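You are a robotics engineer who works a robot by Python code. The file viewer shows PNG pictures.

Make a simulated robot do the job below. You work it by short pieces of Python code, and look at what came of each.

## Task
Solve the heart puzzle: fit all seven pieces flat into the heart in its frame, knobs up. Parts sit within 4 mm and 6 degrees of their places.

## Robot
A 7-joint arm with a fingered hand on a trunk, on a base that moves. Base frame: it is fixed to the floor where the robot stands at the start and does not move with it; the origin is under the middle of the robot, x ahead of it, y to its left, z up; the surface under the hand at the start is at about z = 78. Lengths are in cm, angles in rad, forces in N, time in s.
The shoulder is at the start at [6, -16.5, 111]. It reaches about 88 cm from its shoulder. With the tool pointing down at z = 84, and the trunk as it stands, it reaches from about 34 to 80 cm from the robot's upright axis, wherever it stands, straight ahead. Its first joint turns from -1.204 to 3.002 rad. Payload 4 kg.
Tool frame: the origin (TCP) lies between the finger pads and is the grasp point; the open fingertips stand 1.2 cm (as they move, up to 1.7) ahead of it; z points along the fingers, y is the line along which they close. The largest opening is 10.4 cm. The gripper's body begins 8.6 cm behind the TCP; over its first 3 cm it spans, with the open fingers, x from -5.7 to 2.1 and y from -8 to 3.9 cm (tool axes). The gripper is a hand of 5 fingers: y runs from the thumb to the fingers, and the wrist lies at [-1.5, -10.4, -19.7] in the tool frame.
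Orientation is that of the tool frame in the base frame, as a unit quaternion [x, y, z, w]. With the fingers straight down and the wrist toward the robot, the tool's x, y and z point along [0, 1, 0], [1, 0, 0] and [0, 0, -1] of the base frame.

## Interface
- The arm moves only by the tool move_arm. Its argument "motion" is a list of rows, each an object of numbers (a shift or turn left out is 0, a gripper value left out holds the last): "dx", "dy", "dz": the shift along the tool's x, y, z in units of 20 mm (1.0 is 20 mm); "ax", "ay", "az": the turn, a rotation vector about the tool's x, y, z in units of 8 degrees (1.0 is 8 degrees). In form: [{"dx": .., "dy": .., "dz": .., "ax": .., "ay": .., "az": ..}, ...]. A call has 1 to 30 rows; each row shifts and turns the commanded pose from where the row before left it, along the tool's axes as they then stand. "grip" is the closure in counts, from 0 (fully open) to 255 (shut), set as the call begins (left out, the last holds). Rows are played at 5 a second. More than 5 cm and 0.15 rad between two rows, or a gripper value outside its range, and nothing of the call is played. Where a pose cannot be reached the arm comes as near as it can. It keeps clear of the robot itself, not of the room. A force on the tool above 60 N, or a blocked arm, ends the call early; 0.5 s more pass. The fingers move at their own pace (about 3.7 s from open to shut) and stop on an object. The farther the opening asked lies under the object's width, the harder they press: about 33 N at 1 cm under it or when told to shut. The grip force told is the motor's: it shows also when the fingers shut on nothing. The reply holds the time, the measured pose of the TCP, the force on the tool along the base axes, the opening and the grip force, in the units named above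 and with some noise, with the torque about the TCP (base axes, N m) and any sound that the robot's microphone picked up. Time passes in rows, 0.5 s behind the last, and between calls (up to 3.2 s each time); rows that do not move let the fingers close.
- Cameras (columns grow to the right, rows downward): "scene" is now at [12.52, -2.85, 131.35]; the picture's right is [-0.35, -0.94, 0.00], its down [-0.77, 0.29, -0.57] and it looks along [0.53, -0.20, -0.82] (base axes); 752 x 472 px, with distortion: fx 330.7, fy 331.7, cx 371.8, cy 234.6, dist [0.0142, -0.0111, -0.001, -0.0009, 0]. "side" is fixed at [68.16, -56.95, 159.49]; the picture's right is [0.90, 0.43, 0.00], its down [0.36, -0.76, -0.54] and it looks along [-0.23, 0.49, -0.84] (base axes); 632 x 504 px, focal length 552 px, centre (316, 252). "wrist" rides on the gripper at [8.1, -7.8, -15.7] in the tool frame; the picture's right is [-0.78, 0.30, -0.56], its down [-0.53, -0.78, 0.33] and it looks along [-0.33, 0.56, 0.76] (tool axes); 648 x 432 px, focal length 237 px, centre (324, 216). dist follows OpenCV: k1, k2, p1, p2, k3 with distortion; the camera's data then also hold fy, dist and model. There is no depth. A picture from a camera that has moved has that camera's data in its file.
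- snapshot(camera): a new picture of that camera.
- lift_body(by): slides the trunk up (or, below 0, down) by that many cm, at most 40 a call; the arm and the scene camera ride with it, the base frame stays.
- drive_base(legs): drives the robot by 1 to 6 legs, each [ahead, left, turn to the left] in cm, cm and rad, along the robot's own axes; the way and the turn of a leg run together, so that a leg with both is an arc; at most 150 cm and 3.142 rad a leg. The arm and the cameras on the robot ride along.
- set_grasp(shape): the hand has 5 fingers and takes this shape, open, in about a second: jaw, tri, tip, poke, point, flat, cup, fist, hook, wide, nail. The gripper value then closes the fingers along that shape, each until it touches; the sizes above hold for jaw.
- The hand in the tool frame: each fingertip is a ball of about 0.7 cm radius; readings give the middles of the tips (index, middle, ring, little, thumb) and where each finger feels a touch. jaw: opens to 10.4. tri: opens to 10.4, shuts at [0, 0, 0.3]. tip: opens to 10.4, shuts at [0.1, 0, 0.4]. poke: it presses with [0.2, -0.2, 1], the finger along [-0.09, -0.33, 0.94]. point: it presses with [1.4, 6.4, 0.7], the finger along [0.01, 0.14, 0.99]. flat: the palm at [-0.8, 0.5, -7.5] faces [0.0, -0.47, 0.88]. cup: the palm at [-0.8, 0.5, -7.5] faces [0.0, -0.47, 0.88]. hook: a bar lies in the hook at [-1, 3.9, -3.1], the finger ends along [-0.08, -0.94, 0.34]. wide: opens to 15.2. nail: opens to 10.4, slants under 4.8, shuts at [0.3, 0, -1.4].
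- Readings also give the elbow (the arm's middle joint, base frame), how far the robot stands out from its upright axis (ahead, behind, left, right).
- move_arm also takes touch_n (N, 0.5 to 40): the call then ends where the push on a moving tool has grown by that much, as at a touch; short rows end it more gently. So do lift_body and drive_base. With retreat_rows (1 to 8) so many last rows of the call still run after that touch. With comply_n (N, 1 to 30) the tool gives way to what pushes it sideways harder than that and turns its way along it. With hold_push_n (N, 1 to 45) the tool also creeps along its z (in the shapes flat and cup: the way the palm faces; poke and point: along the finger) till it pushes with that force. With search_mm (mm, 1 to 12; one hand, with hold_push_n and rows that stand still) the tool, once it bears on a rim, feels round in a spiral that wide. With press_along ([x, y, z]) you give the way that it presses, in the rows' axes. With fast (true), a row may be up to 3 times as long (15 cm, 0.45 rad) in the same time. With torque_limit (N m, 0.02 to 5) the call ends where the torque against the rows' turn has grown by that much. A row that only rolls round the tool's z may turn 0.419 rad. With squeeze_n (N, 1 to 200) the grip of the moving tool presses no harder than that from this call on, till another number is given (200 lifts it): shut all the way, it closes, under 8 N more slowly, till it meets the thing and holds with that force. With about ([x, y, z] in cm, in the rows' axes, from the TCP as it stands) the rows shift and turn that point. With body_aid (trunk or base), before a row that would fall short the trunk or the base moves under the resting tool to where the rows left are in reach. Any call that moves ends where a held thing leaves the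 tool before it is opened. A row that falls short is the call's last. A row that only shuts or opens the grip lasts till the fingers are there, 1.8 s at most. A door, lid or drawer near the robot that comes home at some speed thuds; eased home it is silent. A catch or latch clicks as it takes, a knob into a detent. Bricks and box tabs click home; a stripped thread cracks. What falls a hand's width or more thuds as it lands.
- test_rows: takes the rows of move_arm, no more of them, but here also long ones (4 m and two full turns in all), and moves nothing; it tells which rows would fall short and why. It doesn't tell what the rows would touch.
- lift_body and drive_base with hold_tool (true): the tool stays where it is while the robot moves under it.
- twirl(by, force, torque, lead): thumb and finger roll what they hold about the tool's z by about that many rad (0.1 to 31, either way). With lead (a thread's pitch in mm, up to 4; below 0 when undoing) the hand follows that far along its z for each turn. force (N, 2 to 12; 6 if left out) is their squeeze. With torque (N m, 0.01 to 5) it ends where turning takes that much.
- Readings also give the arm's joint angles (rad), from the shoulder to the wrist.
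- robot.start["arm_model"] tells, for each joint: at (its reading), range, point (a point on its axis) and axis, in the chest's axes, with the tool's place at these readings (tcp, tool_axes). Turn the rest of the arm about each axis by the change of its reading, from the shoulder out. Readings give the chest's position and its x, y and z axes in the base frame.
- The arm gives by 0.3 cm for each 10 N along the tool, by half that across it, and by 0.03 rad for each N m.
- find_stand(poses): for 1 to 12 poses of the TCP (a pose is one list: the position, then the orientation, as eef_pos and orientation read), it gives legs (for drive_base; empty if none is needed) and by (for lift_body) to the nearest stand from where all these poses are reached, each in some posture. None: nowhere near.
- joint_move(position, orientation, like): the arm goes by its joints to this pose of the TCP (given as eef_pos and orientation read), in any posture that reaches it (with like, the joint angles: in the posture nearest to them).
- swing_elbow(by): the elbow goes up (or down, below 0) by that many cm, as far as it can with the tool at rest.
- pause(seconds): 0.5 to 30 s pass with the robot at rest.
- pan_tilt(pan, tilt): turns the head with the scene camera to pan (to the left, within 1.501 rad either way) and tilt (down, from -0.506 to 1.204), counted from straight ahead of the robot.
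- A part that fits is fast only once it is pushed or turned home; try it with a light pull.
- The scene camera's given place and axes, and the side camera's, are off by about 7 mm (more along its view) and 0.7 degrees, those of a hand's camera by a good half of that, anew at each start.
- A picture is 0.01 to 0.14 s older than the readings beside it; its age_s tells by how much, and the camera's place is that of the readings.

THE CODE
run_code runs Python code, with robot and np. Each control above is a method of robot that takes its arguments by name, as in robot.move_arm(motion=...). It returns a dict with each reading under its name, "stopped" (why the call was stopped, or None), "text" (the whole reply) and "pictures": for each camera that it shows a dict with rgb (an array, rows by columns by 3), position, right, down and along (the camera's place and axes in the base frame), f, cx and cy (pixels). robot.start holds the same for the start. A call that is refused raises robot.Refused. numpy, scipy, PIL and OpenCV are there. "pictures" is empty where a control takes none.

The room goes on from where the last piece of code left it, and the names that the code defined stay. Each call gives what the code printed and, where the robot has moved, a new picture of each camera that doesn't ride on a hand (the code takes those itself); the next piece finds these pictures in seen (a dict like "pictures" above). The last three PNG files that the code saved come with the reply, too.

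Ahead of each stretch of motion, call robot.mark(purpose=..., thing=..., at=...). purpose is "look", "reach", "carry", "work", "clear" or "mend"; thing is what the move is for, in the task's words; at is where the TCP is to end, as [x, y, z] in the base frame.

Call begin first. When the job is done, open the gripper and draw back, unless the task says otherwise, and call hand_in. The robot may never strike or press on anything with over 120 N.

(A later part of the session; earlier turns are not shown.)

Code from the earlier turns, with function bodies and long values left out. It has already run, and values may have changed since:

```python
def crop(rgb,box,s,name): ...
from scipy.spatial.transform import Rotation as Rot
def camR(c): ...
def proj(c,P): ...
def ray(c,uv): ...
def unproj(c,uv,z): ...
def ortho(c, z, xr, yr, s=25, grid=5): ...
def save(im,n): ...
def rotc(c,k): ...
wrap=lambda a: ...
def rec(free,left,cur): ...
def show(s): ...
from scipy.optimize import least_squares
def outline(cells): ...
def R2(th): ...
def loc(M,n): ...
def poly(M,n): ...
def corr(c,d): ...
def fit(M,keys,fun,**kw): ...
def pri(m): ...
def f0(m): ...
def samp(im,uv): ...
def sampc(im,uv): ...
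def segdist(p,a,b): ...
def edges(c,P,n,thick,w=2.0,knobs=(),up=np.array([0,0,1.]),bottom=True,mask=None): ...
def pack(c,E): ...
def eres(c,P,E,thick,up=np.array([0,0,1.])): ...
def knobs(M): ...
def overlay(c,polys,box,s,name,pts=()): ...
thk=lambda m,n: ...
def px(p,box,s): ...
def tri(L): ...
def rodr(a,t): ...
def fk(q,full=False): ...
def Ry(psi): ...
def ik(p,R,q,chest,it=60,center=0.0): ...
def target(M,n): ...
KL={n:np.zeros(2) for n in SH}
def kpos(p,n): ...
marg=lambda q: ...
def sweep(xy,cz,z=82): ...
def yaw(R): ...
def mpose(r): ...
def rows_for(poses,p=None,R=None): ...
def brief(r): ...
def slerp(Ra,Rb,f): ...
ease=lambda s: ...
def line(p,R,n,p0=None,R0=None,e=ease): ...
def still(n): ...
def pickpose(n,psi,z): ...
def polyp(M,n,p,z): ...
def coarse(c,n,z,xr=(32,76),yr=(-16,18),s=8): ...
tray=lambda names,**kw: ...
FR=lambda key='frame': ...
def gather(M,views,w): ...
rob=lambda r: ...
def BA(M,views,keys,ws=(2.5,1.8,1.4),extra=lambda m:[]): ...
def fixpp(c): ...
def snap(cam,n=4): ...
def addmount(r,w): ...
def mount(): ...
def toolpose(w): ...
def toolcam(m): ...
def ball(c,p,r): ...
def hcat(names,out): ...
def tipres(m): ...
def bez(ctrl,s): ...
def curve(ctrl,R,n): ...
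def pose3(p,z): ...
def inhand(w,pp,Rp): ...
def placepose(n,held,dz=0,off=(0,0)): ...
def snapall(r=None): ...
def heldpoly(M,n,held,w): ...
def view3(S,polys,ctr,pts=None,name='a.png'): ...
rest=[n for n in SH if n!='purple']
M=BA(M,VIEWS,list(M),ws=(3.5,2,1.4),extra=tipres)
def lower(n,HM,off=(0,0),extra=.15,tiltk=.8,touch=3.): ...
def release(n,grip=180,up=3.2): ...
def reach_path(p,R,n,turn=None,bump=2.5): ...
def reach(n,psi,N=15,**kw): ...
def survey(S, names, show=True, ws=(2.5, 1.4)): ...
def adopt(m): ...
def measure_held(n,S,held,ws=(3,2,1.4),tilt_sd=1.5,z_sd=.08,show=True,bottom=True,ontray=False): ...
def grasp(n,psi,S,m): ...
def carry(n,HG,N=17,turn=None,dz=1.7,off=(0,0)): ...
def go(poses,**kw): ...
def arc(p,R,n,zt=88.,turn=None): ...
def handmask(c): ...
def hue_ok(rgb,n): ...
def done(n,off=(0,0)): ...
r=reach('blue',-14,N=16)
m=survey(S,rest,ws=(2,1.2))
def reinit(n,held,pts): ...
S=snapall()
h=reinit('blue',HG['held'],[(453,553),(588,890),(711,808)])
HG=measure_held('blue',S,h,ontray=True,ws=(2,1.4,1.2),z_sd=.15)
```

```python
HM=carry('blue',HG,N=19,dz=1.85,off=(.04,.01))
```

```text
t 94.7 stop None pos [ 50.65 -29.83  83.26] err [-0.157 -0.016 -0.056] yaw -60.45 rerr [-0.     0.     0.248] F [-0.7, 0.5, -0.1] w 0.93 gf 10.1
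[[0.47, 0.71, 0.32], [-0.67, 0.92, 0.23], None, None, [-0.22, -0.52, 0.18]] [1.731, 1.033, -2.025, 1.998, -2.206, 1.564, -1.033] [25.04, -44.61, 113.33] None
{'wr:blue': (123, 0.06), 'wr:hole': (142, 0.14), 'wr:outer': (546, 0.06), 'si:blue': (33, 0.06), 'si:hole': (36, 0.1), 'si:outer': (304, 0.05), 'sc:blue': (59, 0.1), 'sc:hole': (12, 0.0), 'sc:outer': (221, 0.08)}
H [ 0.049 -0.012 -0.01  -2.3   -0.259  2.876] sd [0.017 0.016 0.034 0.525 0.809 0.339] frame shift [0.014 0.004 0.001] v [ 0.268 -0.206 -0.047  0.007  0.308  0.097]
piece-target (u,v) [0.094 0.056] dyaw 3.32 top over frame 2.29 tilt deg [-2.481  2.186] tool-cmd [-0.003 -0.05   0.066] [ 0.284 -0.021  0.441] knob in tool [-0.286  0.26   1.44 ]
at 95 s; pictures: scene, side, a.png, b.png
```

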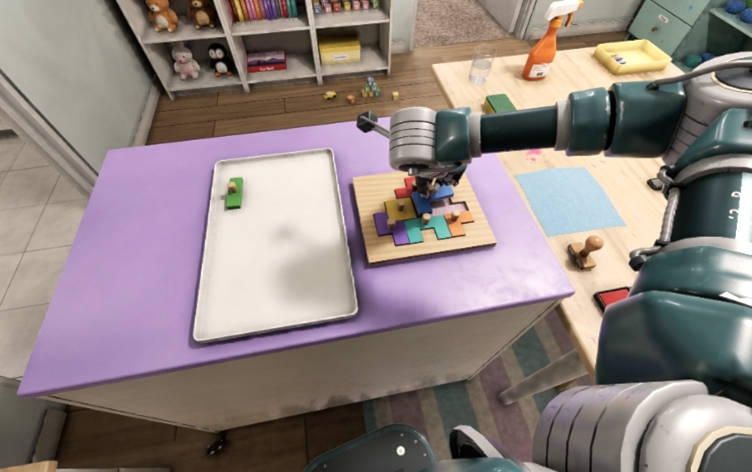

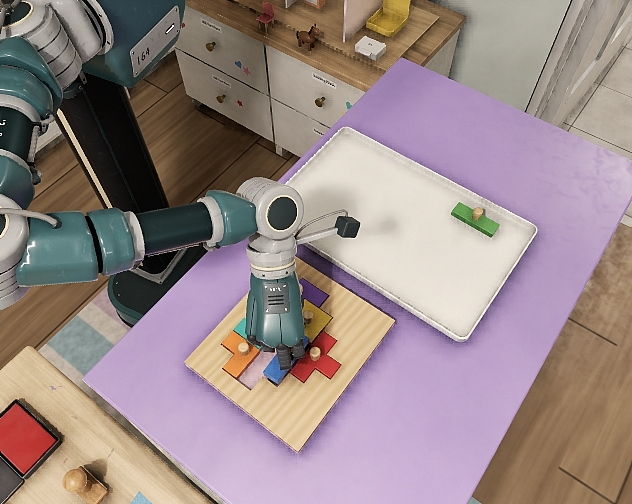

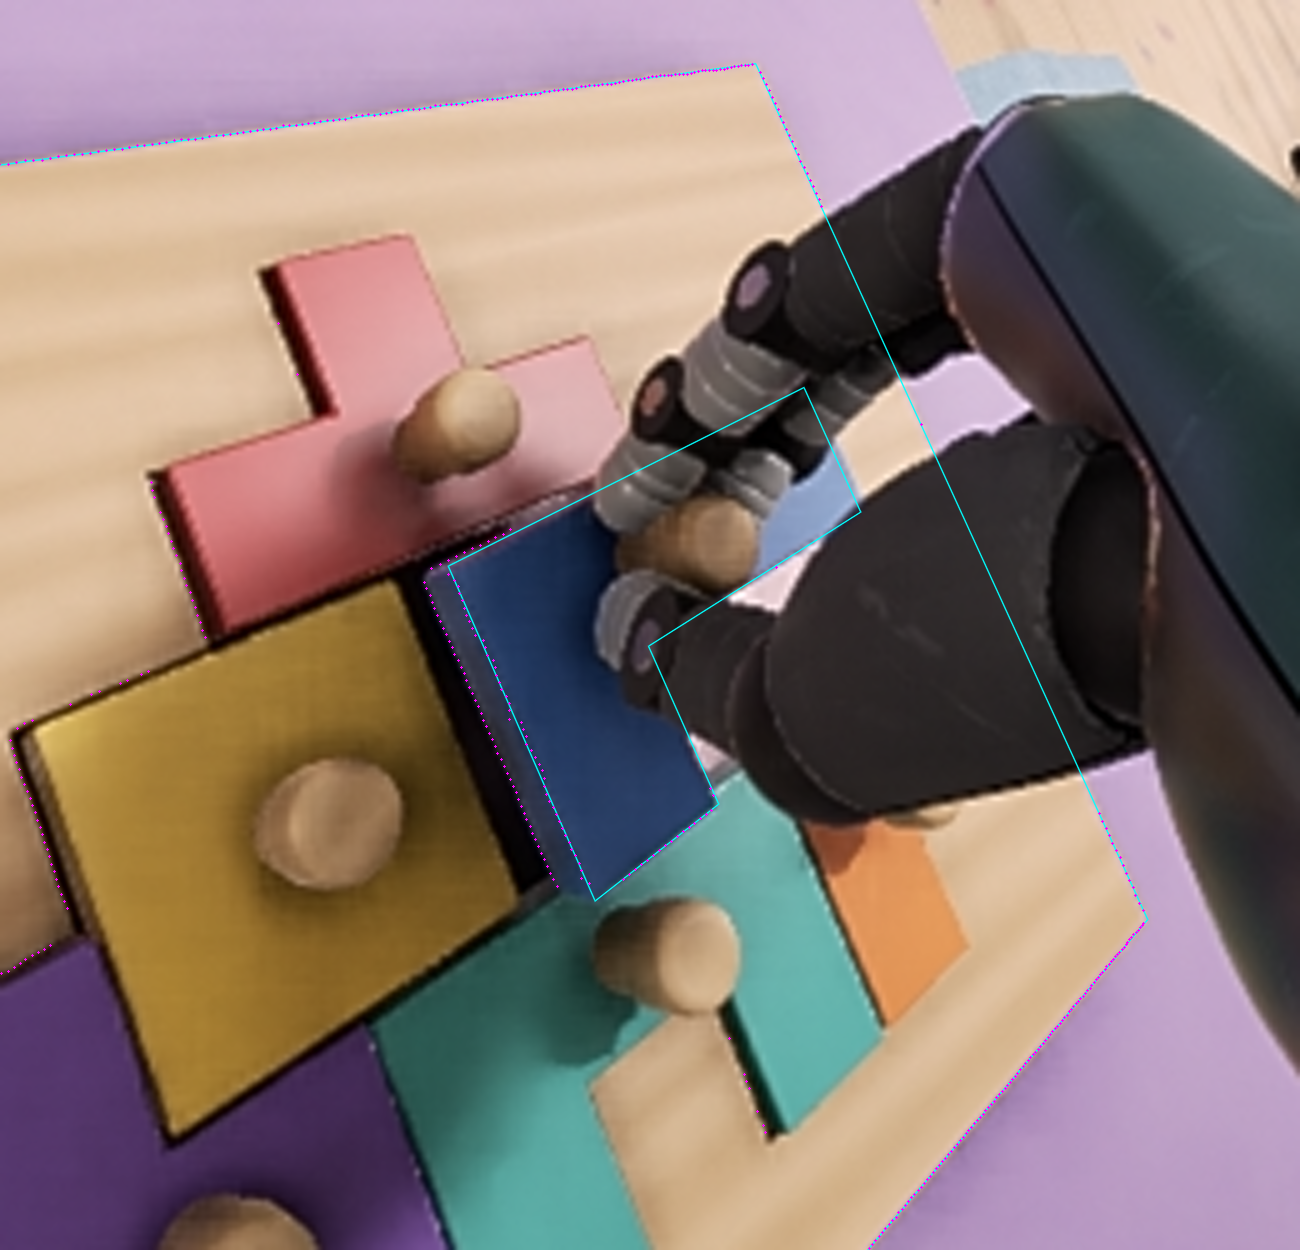

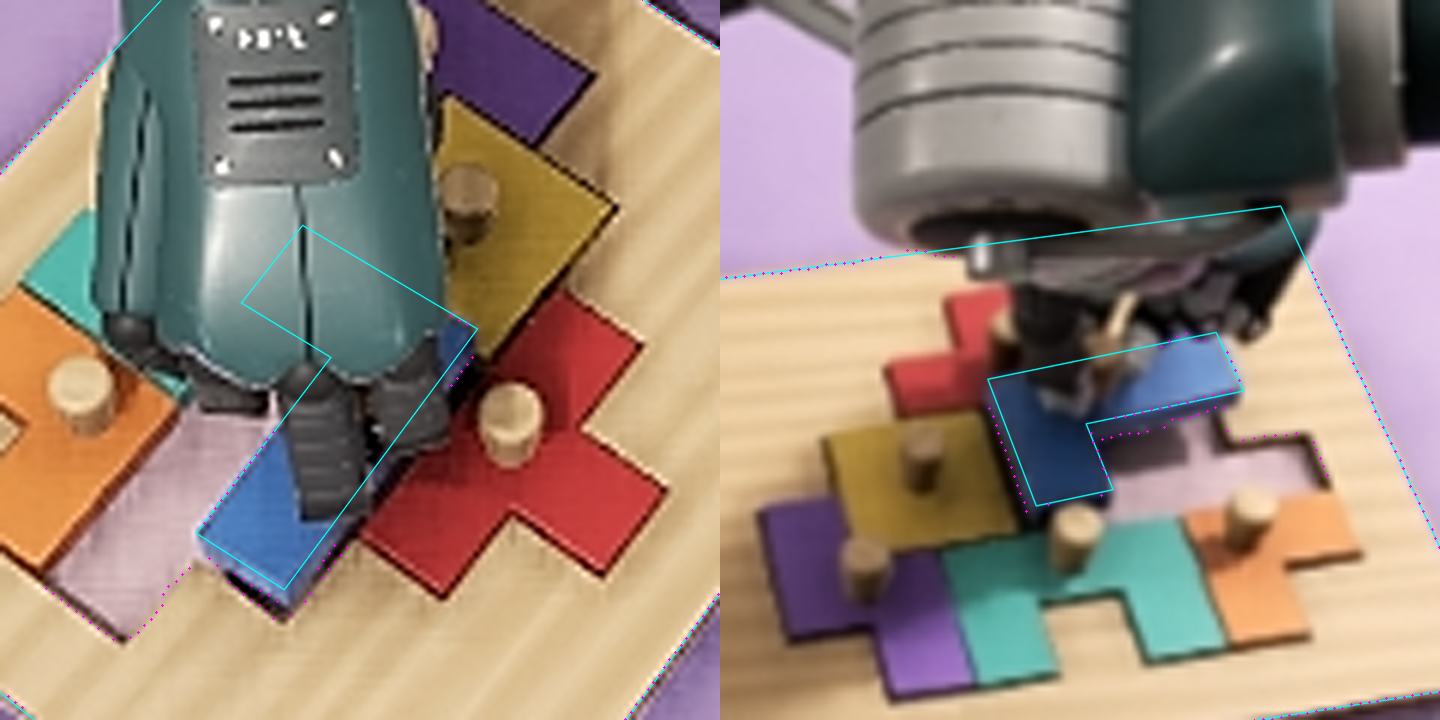

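```python
r=lower('blue',HM,off=(0.05,0.0),extra=.1); S=snapall(r); HM2=measure_held('blue',S,HM['held'],bottom=False,ws=(1.0,))
```

```text
t 97.0 stop None pos [ 50.68 -29.88  81.42] err [-0.2   -0.061  0.077] yaw -64.11 rerr [-0.024 -0.162 -0.117] F [0.0, -0.2, 0.5] w 1.11 gf 10.1
mean F [0.14, 0.02, 0.53] [0.05, -0.02, -0.01] [[0.39, 0.64, 0.56], [-0.77, 0.95, -0.04], None, None, [-0.2, -0.55, 0.0]] None
{'wr:blue': (24, 0.09), 'wr:hole': (74, 0.07), 'wr:outer': (176, 0.09), 'si:blue': (14, 0.08), 'si:hole': (21, 0.07), 'si:outer': (338, 0.04), 'sc:blue': (36, 0.07), 'sc:hole': (11, 0.01), 'sc:outer': (211, 0.06)}
H [-0.028  0.048  0.017 -0.607  0.331  0.013] sd [0.046 0.035 0.056 0.818 1.157 0.752] frame shift [0.01  0.003 0.006] v [ 0.064 -0.135 -0.043  0.072  0.039  0.189]
piece-target (u,v) [-0.01  -0.041] dyaw -0.43 top over frame 0.30 tilt deg [-0.235  1.197] tool-cmd [-0.002 -0.034  0.054] [ 0.175 -0.15  -0.02 ] knob in tool [-0.29   0.205  1.435]
at 97 s; pictures: scene, side, a.png, b.png
```

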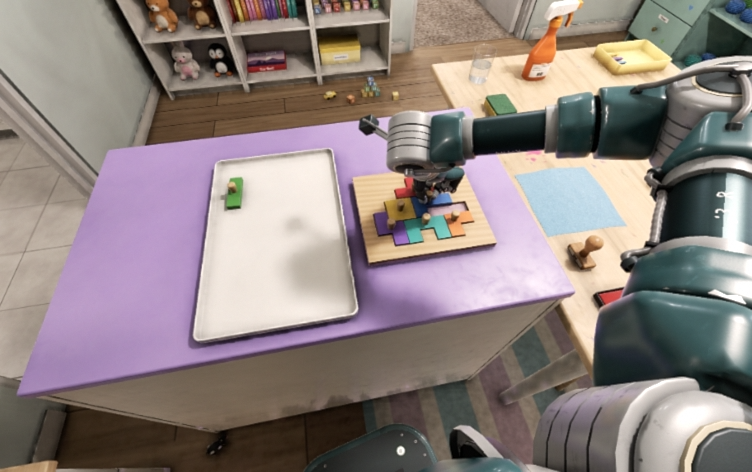

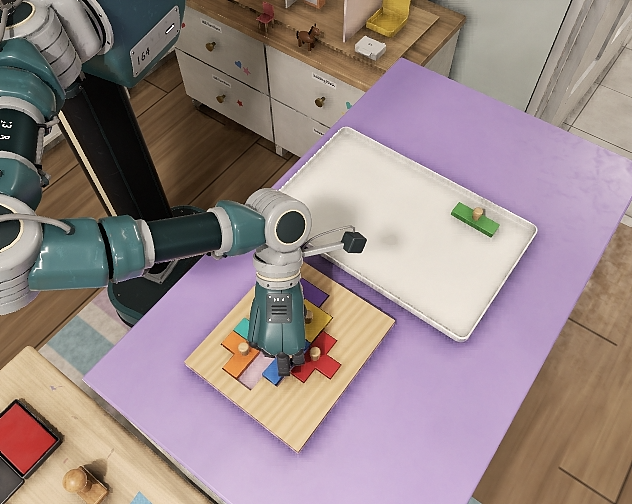

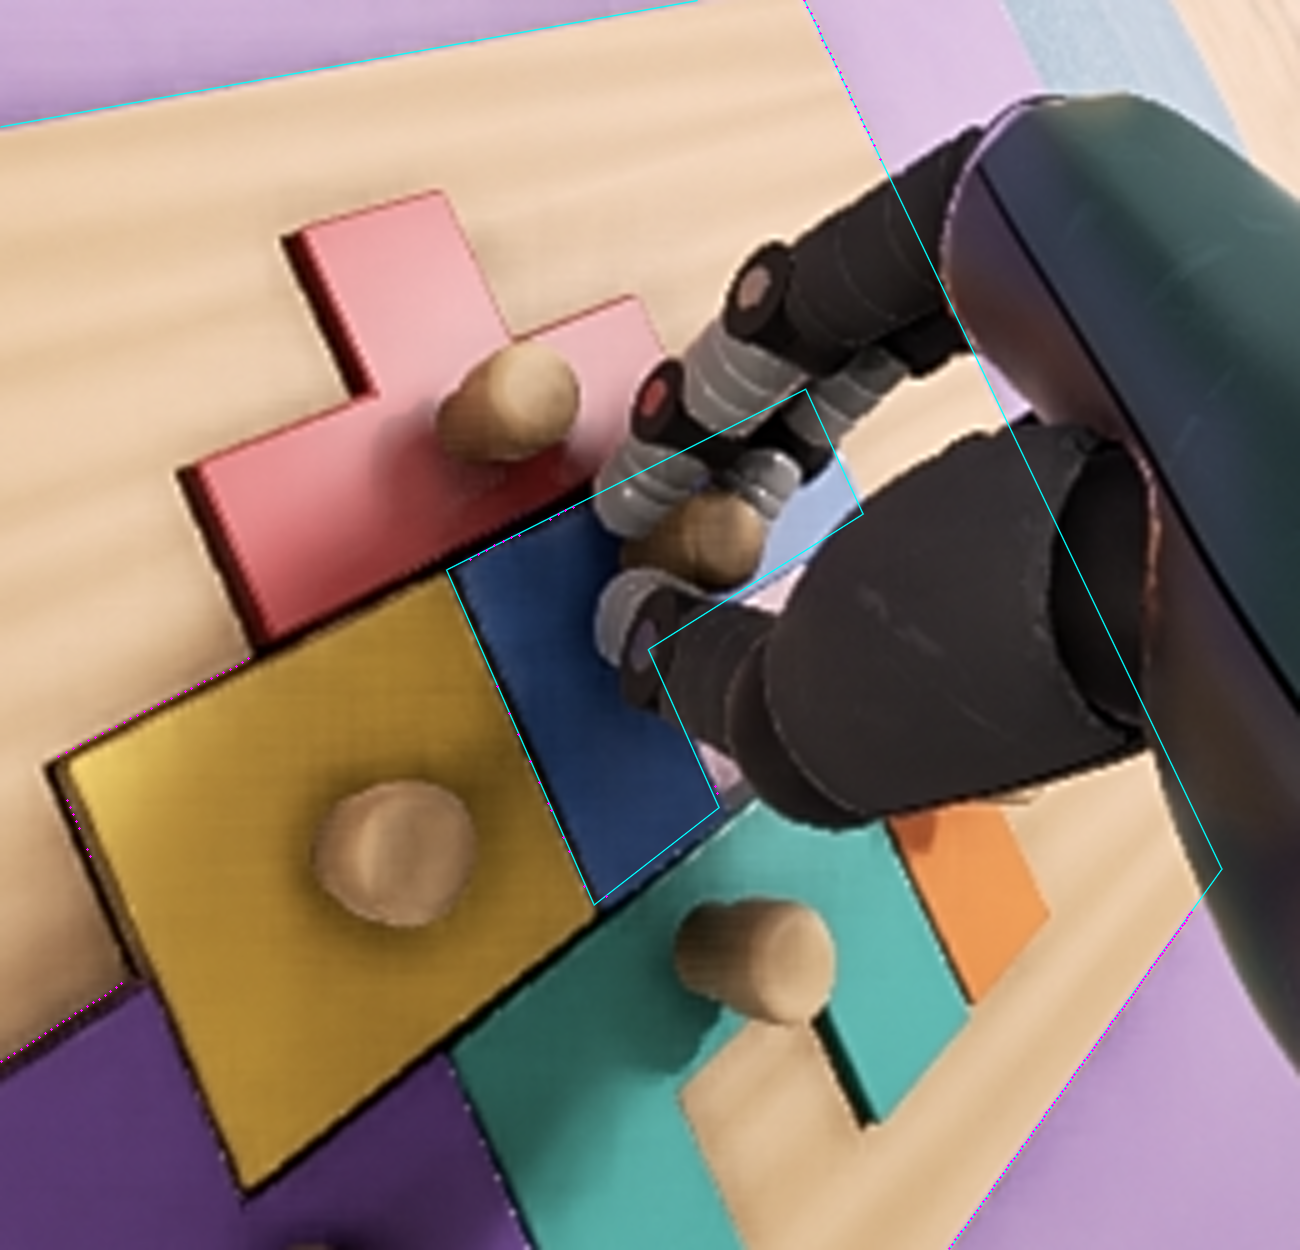

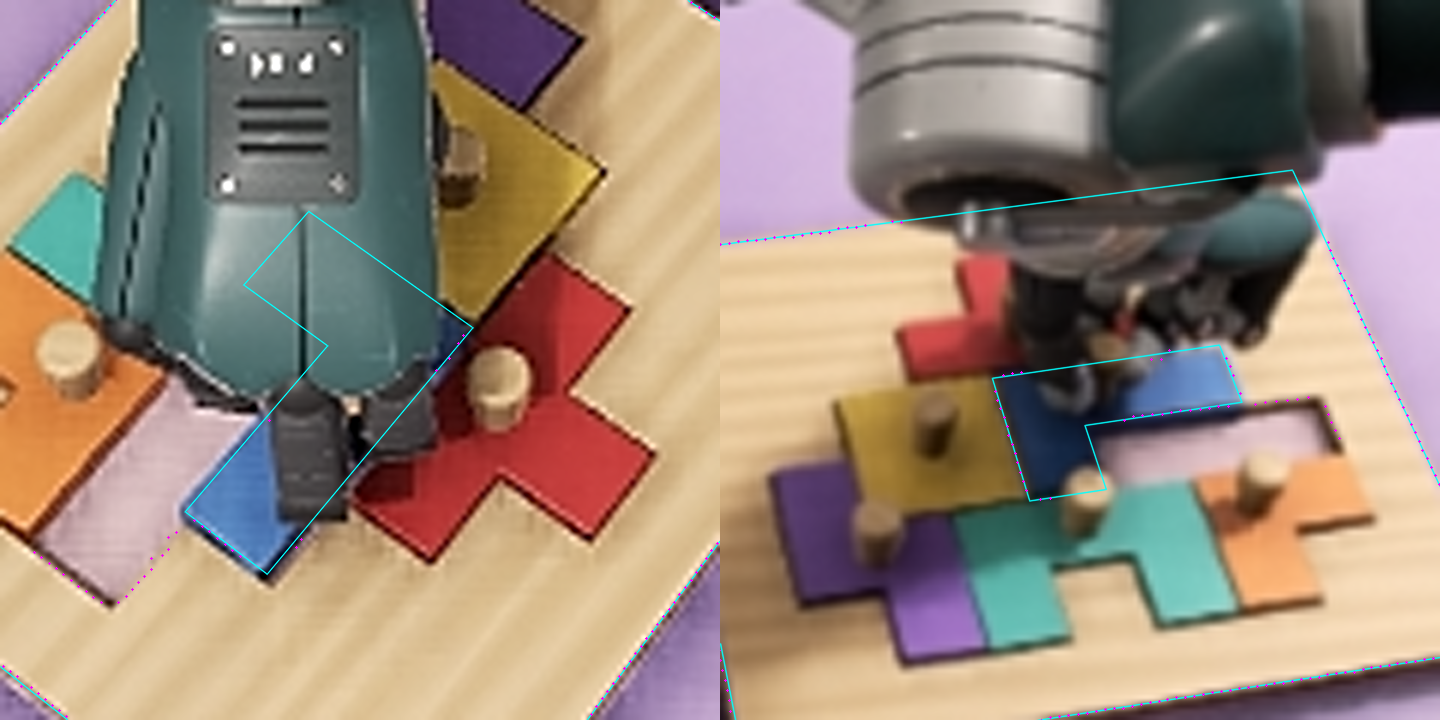

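```python
KT=np.array([-.24,-.12,0])
release('blue'); done('blue',(.04,0))
r=reach('green',3,N=17); S=snapall(r); m=survey(S,rest,ws=(2,1.2))
```

```text
t 100.1 stop None pos [ 50.64 -29.82  84.45] err [-0.24  -0.001 -0.093] yaw -64.11 rerr [ 0.088 -0.136 -0.119] F [-0.9, 0.4, -0.1] w 3.07 gf 0.1
t 103.7 stop None pos [68.44  7.21 84.75] err [-0.114 -0.003  0.1  ] yaw 3.08 rerr [-0.079 -0.083  0.079] F [-0.3, 0.2, 0.1] w 3.07 gf 0.0
[1.602, 0.169, -1.841, 1.215, -2.073, 1.03, -1.922] [39.79, -20.21, 112.1]
green moved [ 0.018 -0.048  0.288] {'wr': (90, 0.08), 'si': (86, 0.08), 'sc': (45, 0.07)}
frame moved [0.004 0.004 0.055] {'wr': (1, 0.38), 'si': (367, 0.02), 'sc': (170, 0.05)}
Ppurple off (u,v) [0.001 0.033] -0.24 {'si': (53, 0.09), 'sc': (37, 0.19)}
Pyellow off (u,v) [0.095 0.021] -1.08 {'si': (79, 0.05), 'sc': (43, 0.06)}
Pteal off (u,v) [ 0.047 -0.05 ] -0.28 {'si': (95, 0.1), 'sc': (66, 0.16)}
Pred off (u,v) [-0.012  0.026] -0.26 {'si': (67, 0.11), 'sc': (25, 0.12)}
Porange off (u,v) [-0.134 -0.012] 0.32 {'si': (76, 0.18), 'sc': (26, 0.1)}
Pblue off (u,v) [-0.063 -0.149] -0.31 {'si': (93, 0.08), 'sc': (33, 0.06)}
zq-zf [0.427] {'wrist': array([ 0.049,  0.006, -0.03 , -0.032, -0.056,  0.069]), 'side': array([ 0., -0., -0., -0., -0.,  0.]), 'scene': array([ 0.018, -0.004, -0.003,  0.003, -0.018, -0.001])}
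at 104 s; pictures: scene, side, a.png, b.png
```

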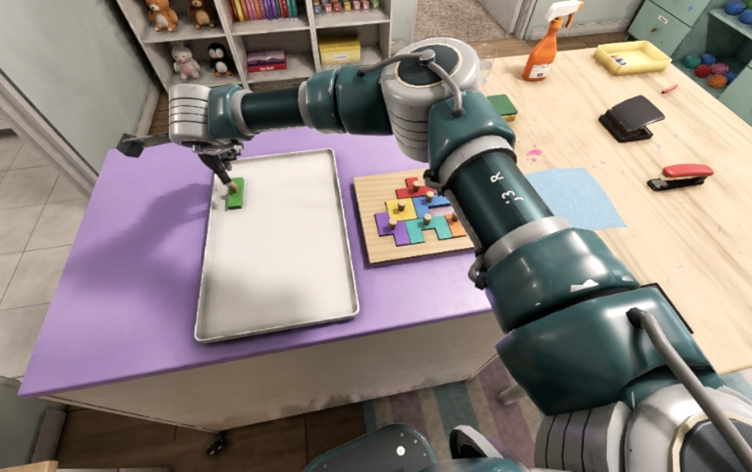

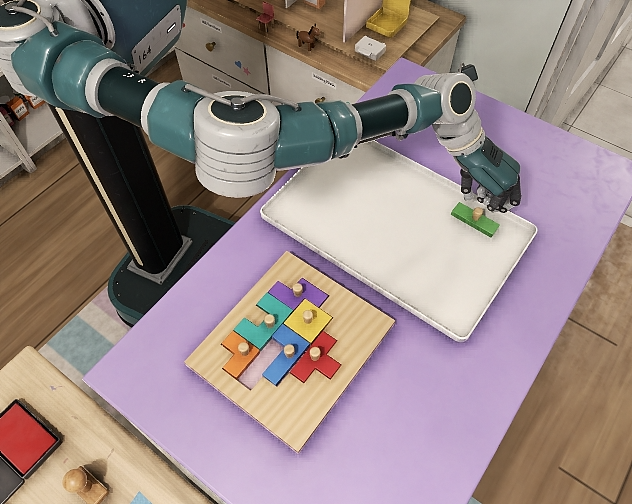

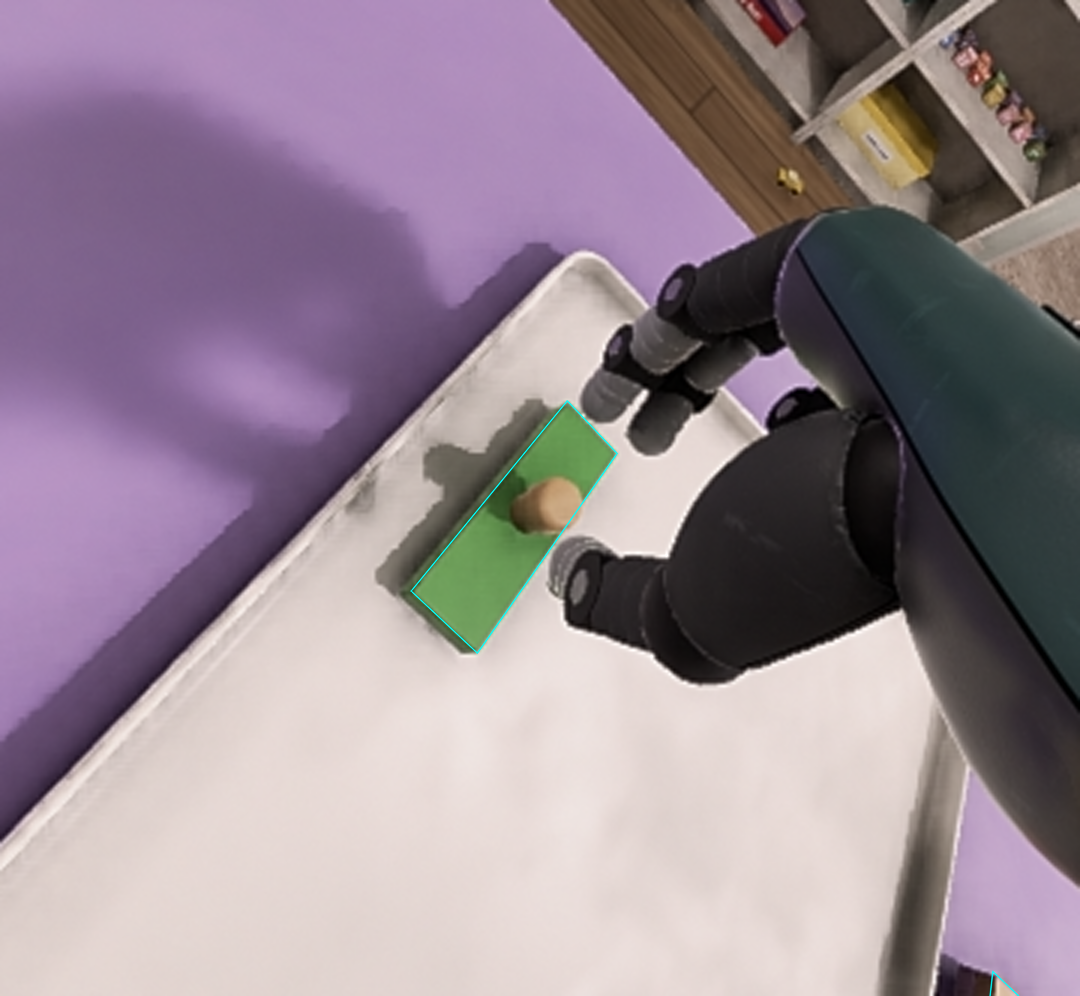

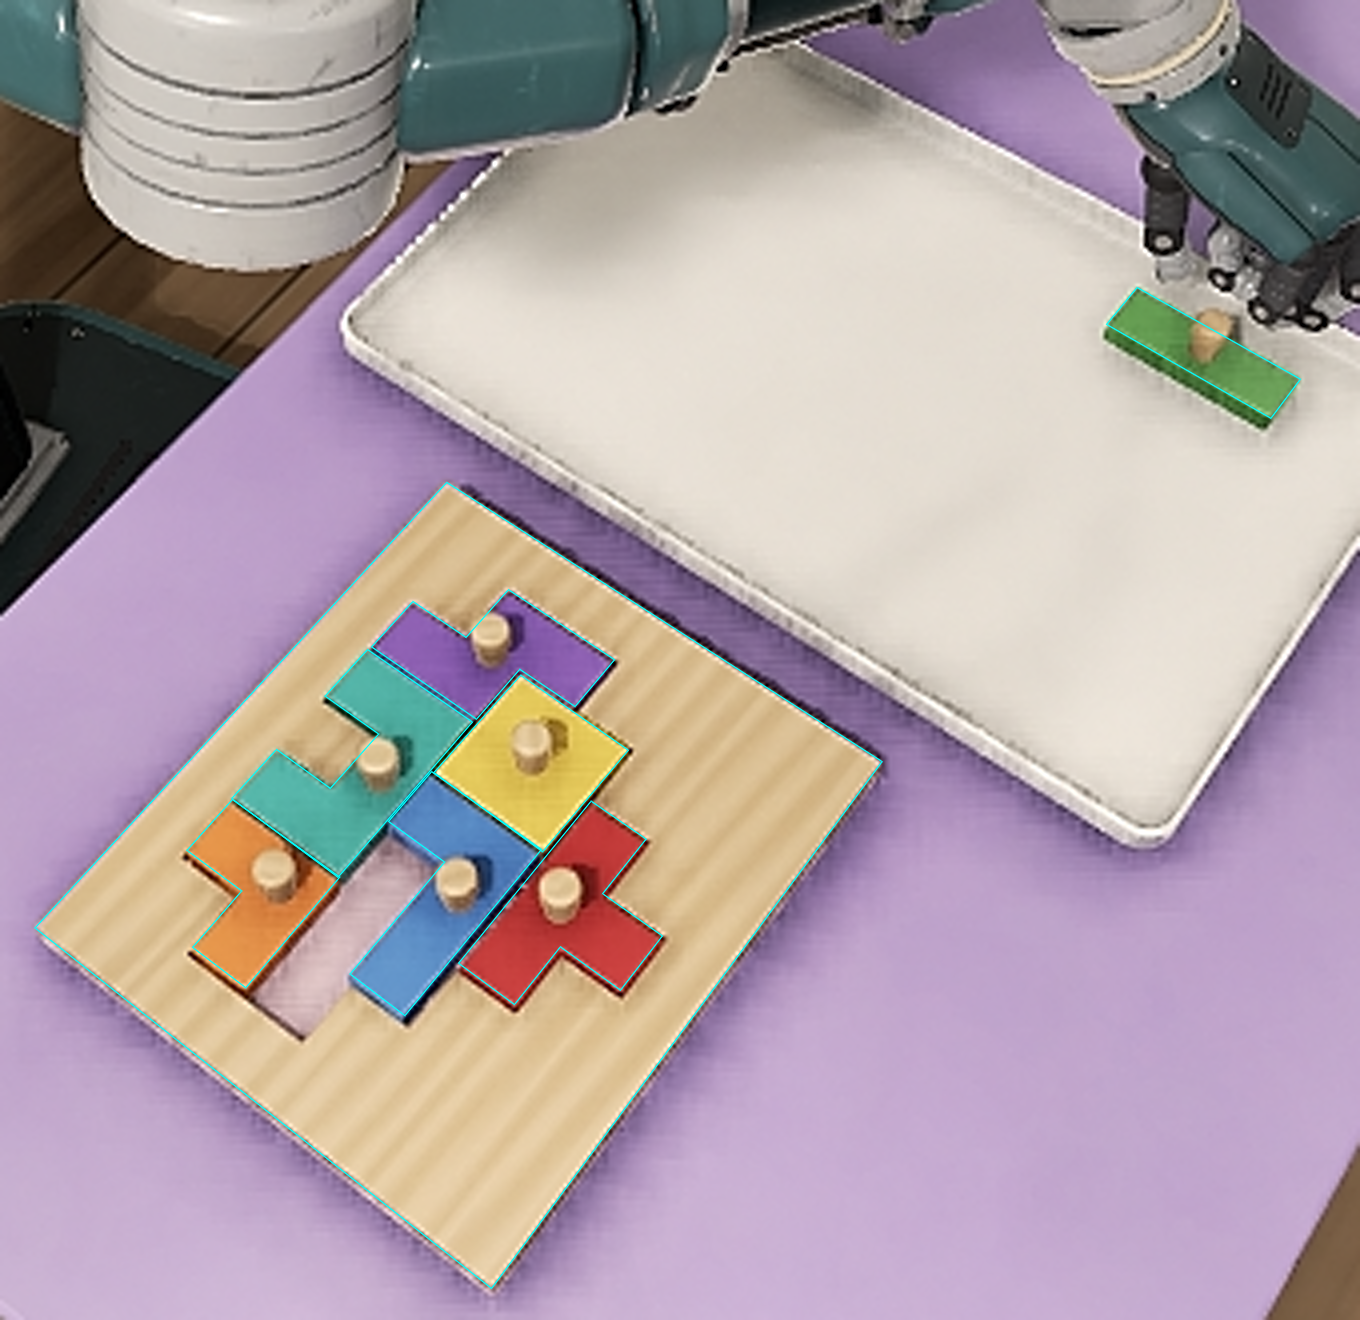

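```python
adopt(m); KT=np.array([-.1,-.06,0]); HG=grasp('green',3,S,m)
```

```text
tool-cmd by vision [-0.183 -0.03   0.115]
t 105.2 stop None pos [68.45  7.17 80.99] err [-0.253  0.118  0.055] yaw 3.00 rerr [-0.079 -0.083 -0.   ] F [0.2, -0.2, 0.0] w 3.07 gf 0.0
t 106.9 stop None pos [68.46  7.12 81.02] err [-0.243  0.068  0.085] yaw 2.92 rerr [-0.079 -0.083 -0.083] F [-0.5, 0.3, -0.8] w 0.86 gf 9.9
[[0.77, 0.89, 0.43], [-0.96, 0.88, 0.41], [-2.53, -0.81, -5.91], [-3.66, -0.81, -6.57], [0.01, -1.31, 0.23]] [[0.49, 0.68, 0.15], [-0.66, 0.67, 0.22], None, None, [0.04, -0.7, 0.19]] [-0.02, 0.1, 0.14]
{'wr:green': (101, 0.27), 'si:green': (69, 0.17), 'si:hole': (36, 0.09), 'si:outer': (349, 0.03), 'sc:green': (36, 0.12), 'sc:hole': (1, 0.02), 'sc:outer': (152, 0.07)}
H [ 0.067 -0.001 -0.02   0.141 -0.561 -1.764] sd [0.024 0.025 0.058 0.704 0.54  0.378] frame shift [-0.001  0.001 -0.006] v [ 0.108 -0.096  0.054 -0.114 -0.104  0.04 ]
piece-target (u,v) [-43.578  13.134] dyaw 86.75 top over frame -0.11 tilt deg [-0.802 -0.02 ] tool-cmd [-0.032  0.01   0.223] [-0.105 -0.242  0.087] knob in tool [-0.104  0.007  1.594]
at 107 s; pictures: scene, side, a.png, b.png
```

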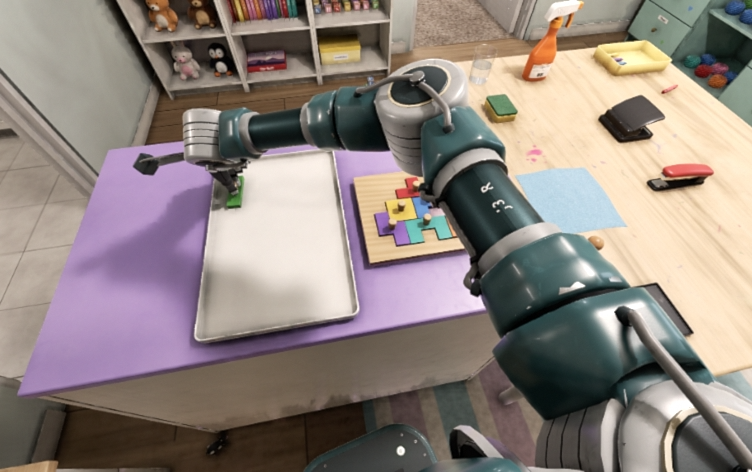

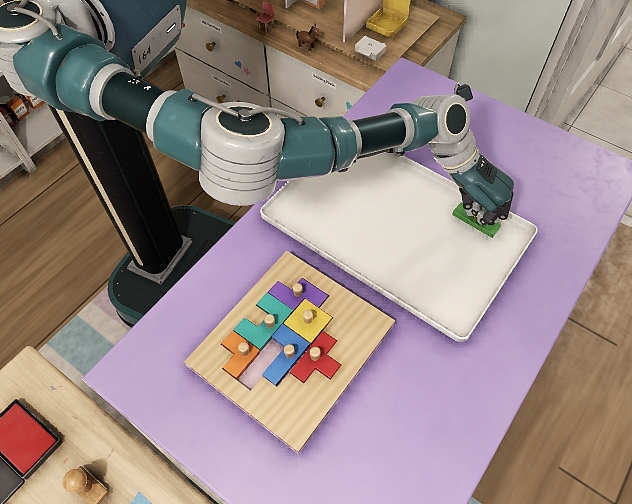

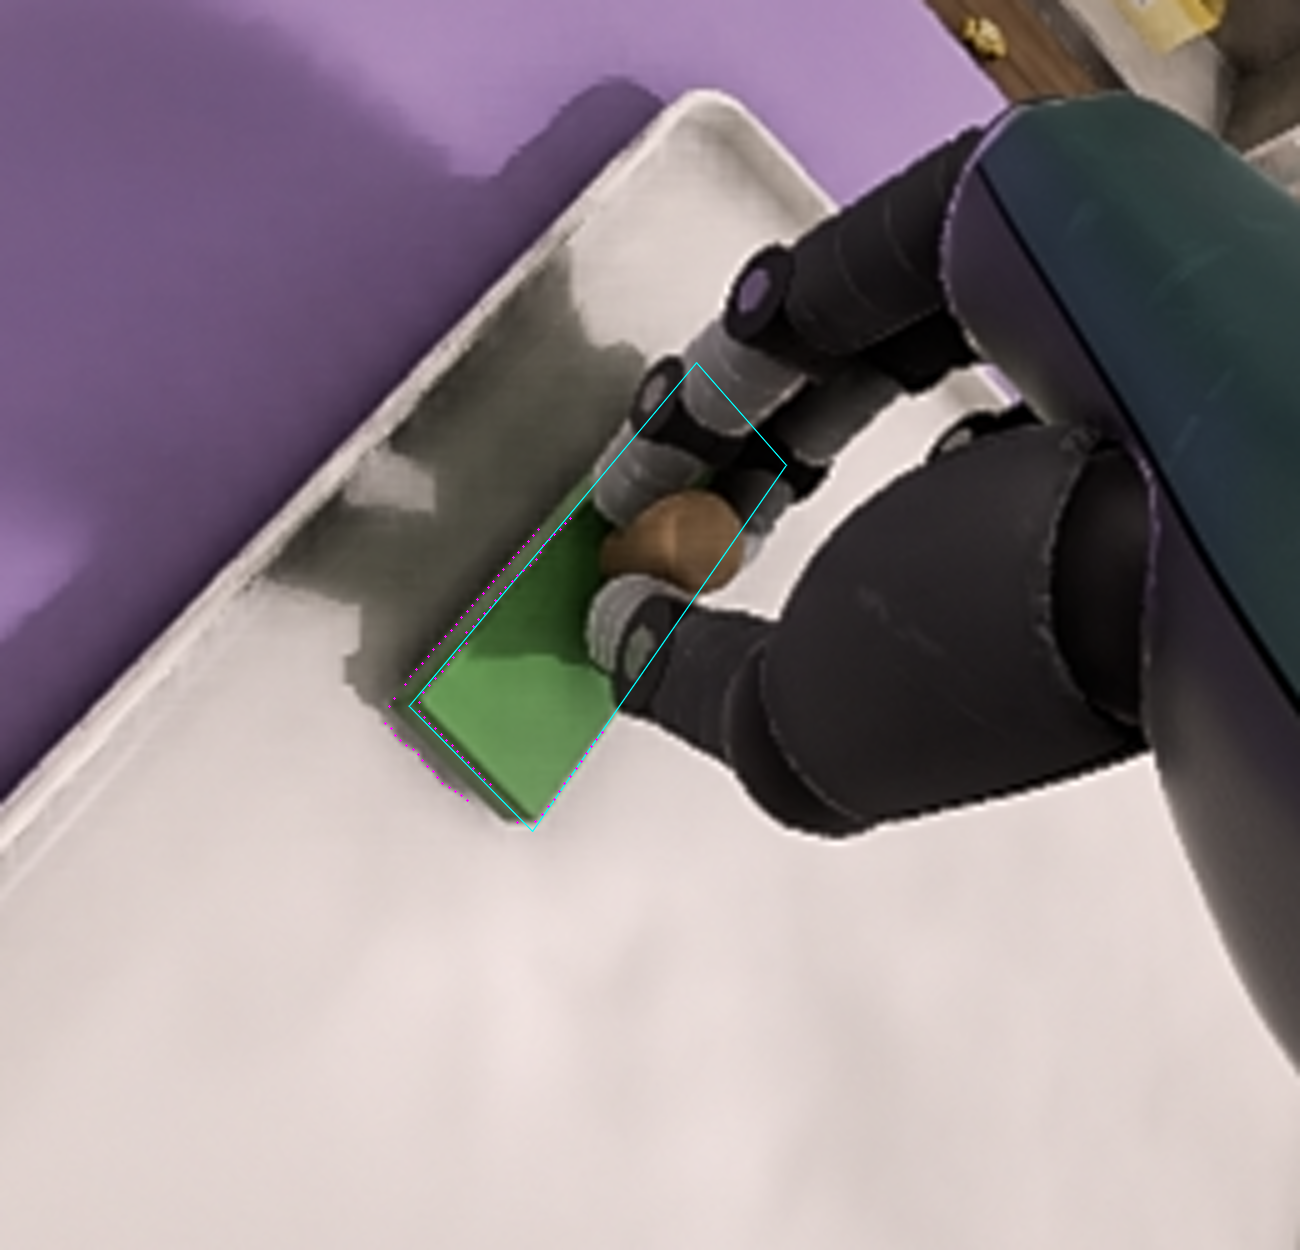

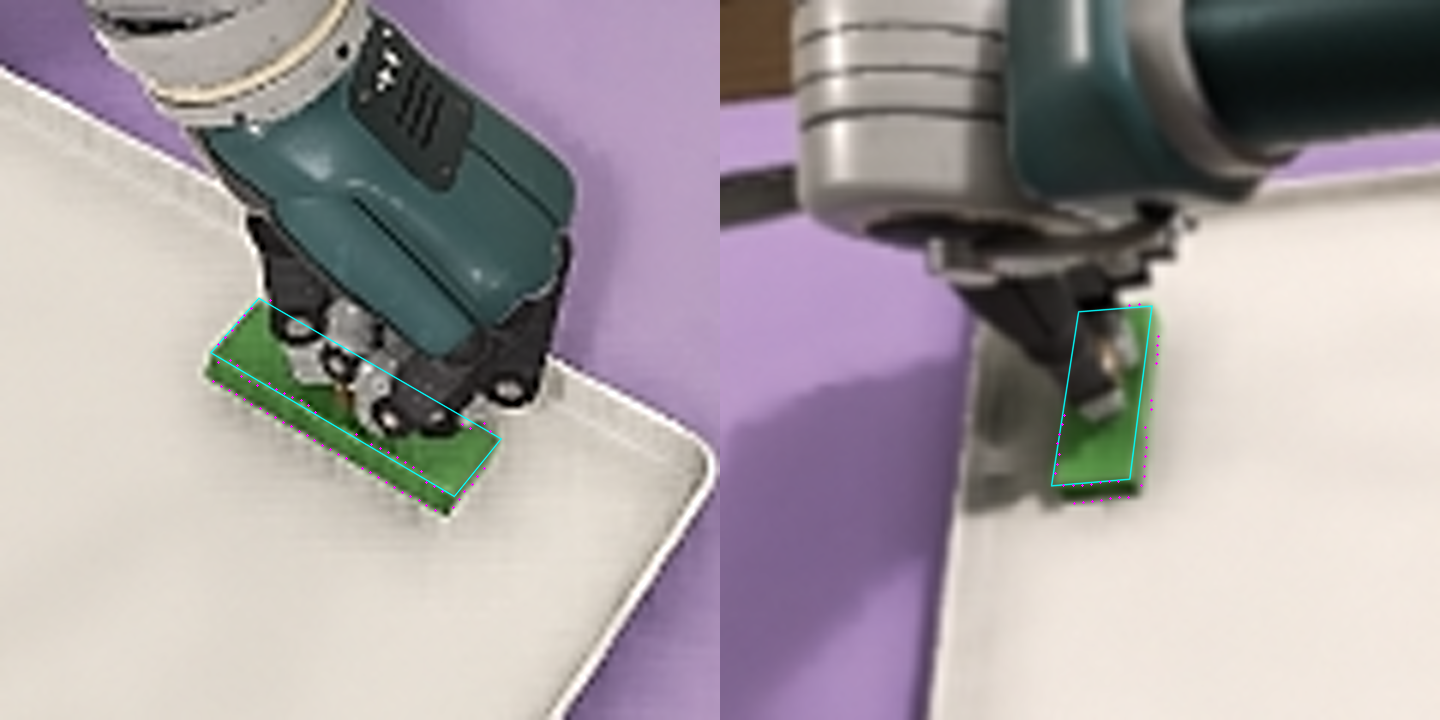

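```python
HM=carry('green',HG,N=23,dz=1.75,off=(0,-.05))
```

```text
t 111.8 stop None pos [ 47.22 -33.21  83.51] err [-0.086 -0.051  0.099] yaw -83.35 rerr [-0.121  0.108  0.396] F [-0.6, -0.2, -0.4] w 0.69 gf 10.4
[[0.55, 0.57, 0.27], [-0.6, 0.46, 0.18], None, None, [-0.1, -0.71, 0.1]] [1.723, 1.066, -2.007, 1.979, -2.073, 1.74, -0.747] [24.16, -45.45, 113.15] None
{'wr:green': (100, 0.17), 'wr:hole': (210, 0.2), 'wr:outer': (461, 0.09), 'si:green': (65, 0.14), 'si:hole': (20, 0.1), 'si:outer': (258, 0.02), 'sc:green': (29, 0.21), 'sc:outer': (208, 0.07)}
H [ 0.    -0.082  0.    -1.944 -1.492  2.433] sd [0.019 0.013 0.041 0.667 0.808 0.35 ] frame shift [ 0.007 -0.    -0.046] v [ 0.083 -0.246  0.094  0.046  0.272  0.082]
piece-target (u,v) [0.226 0.068] dyaw 2.95 top over frame 2.26 tilt deg [-1.75  2.25] tool-cmd [ 0.069 -0.173  0.116] [ 0.202 -0.044  0.523] knob in tool [-0.114  0.088  1.594]
at 112 s; pictures: scene, side, a.png, b.png
```

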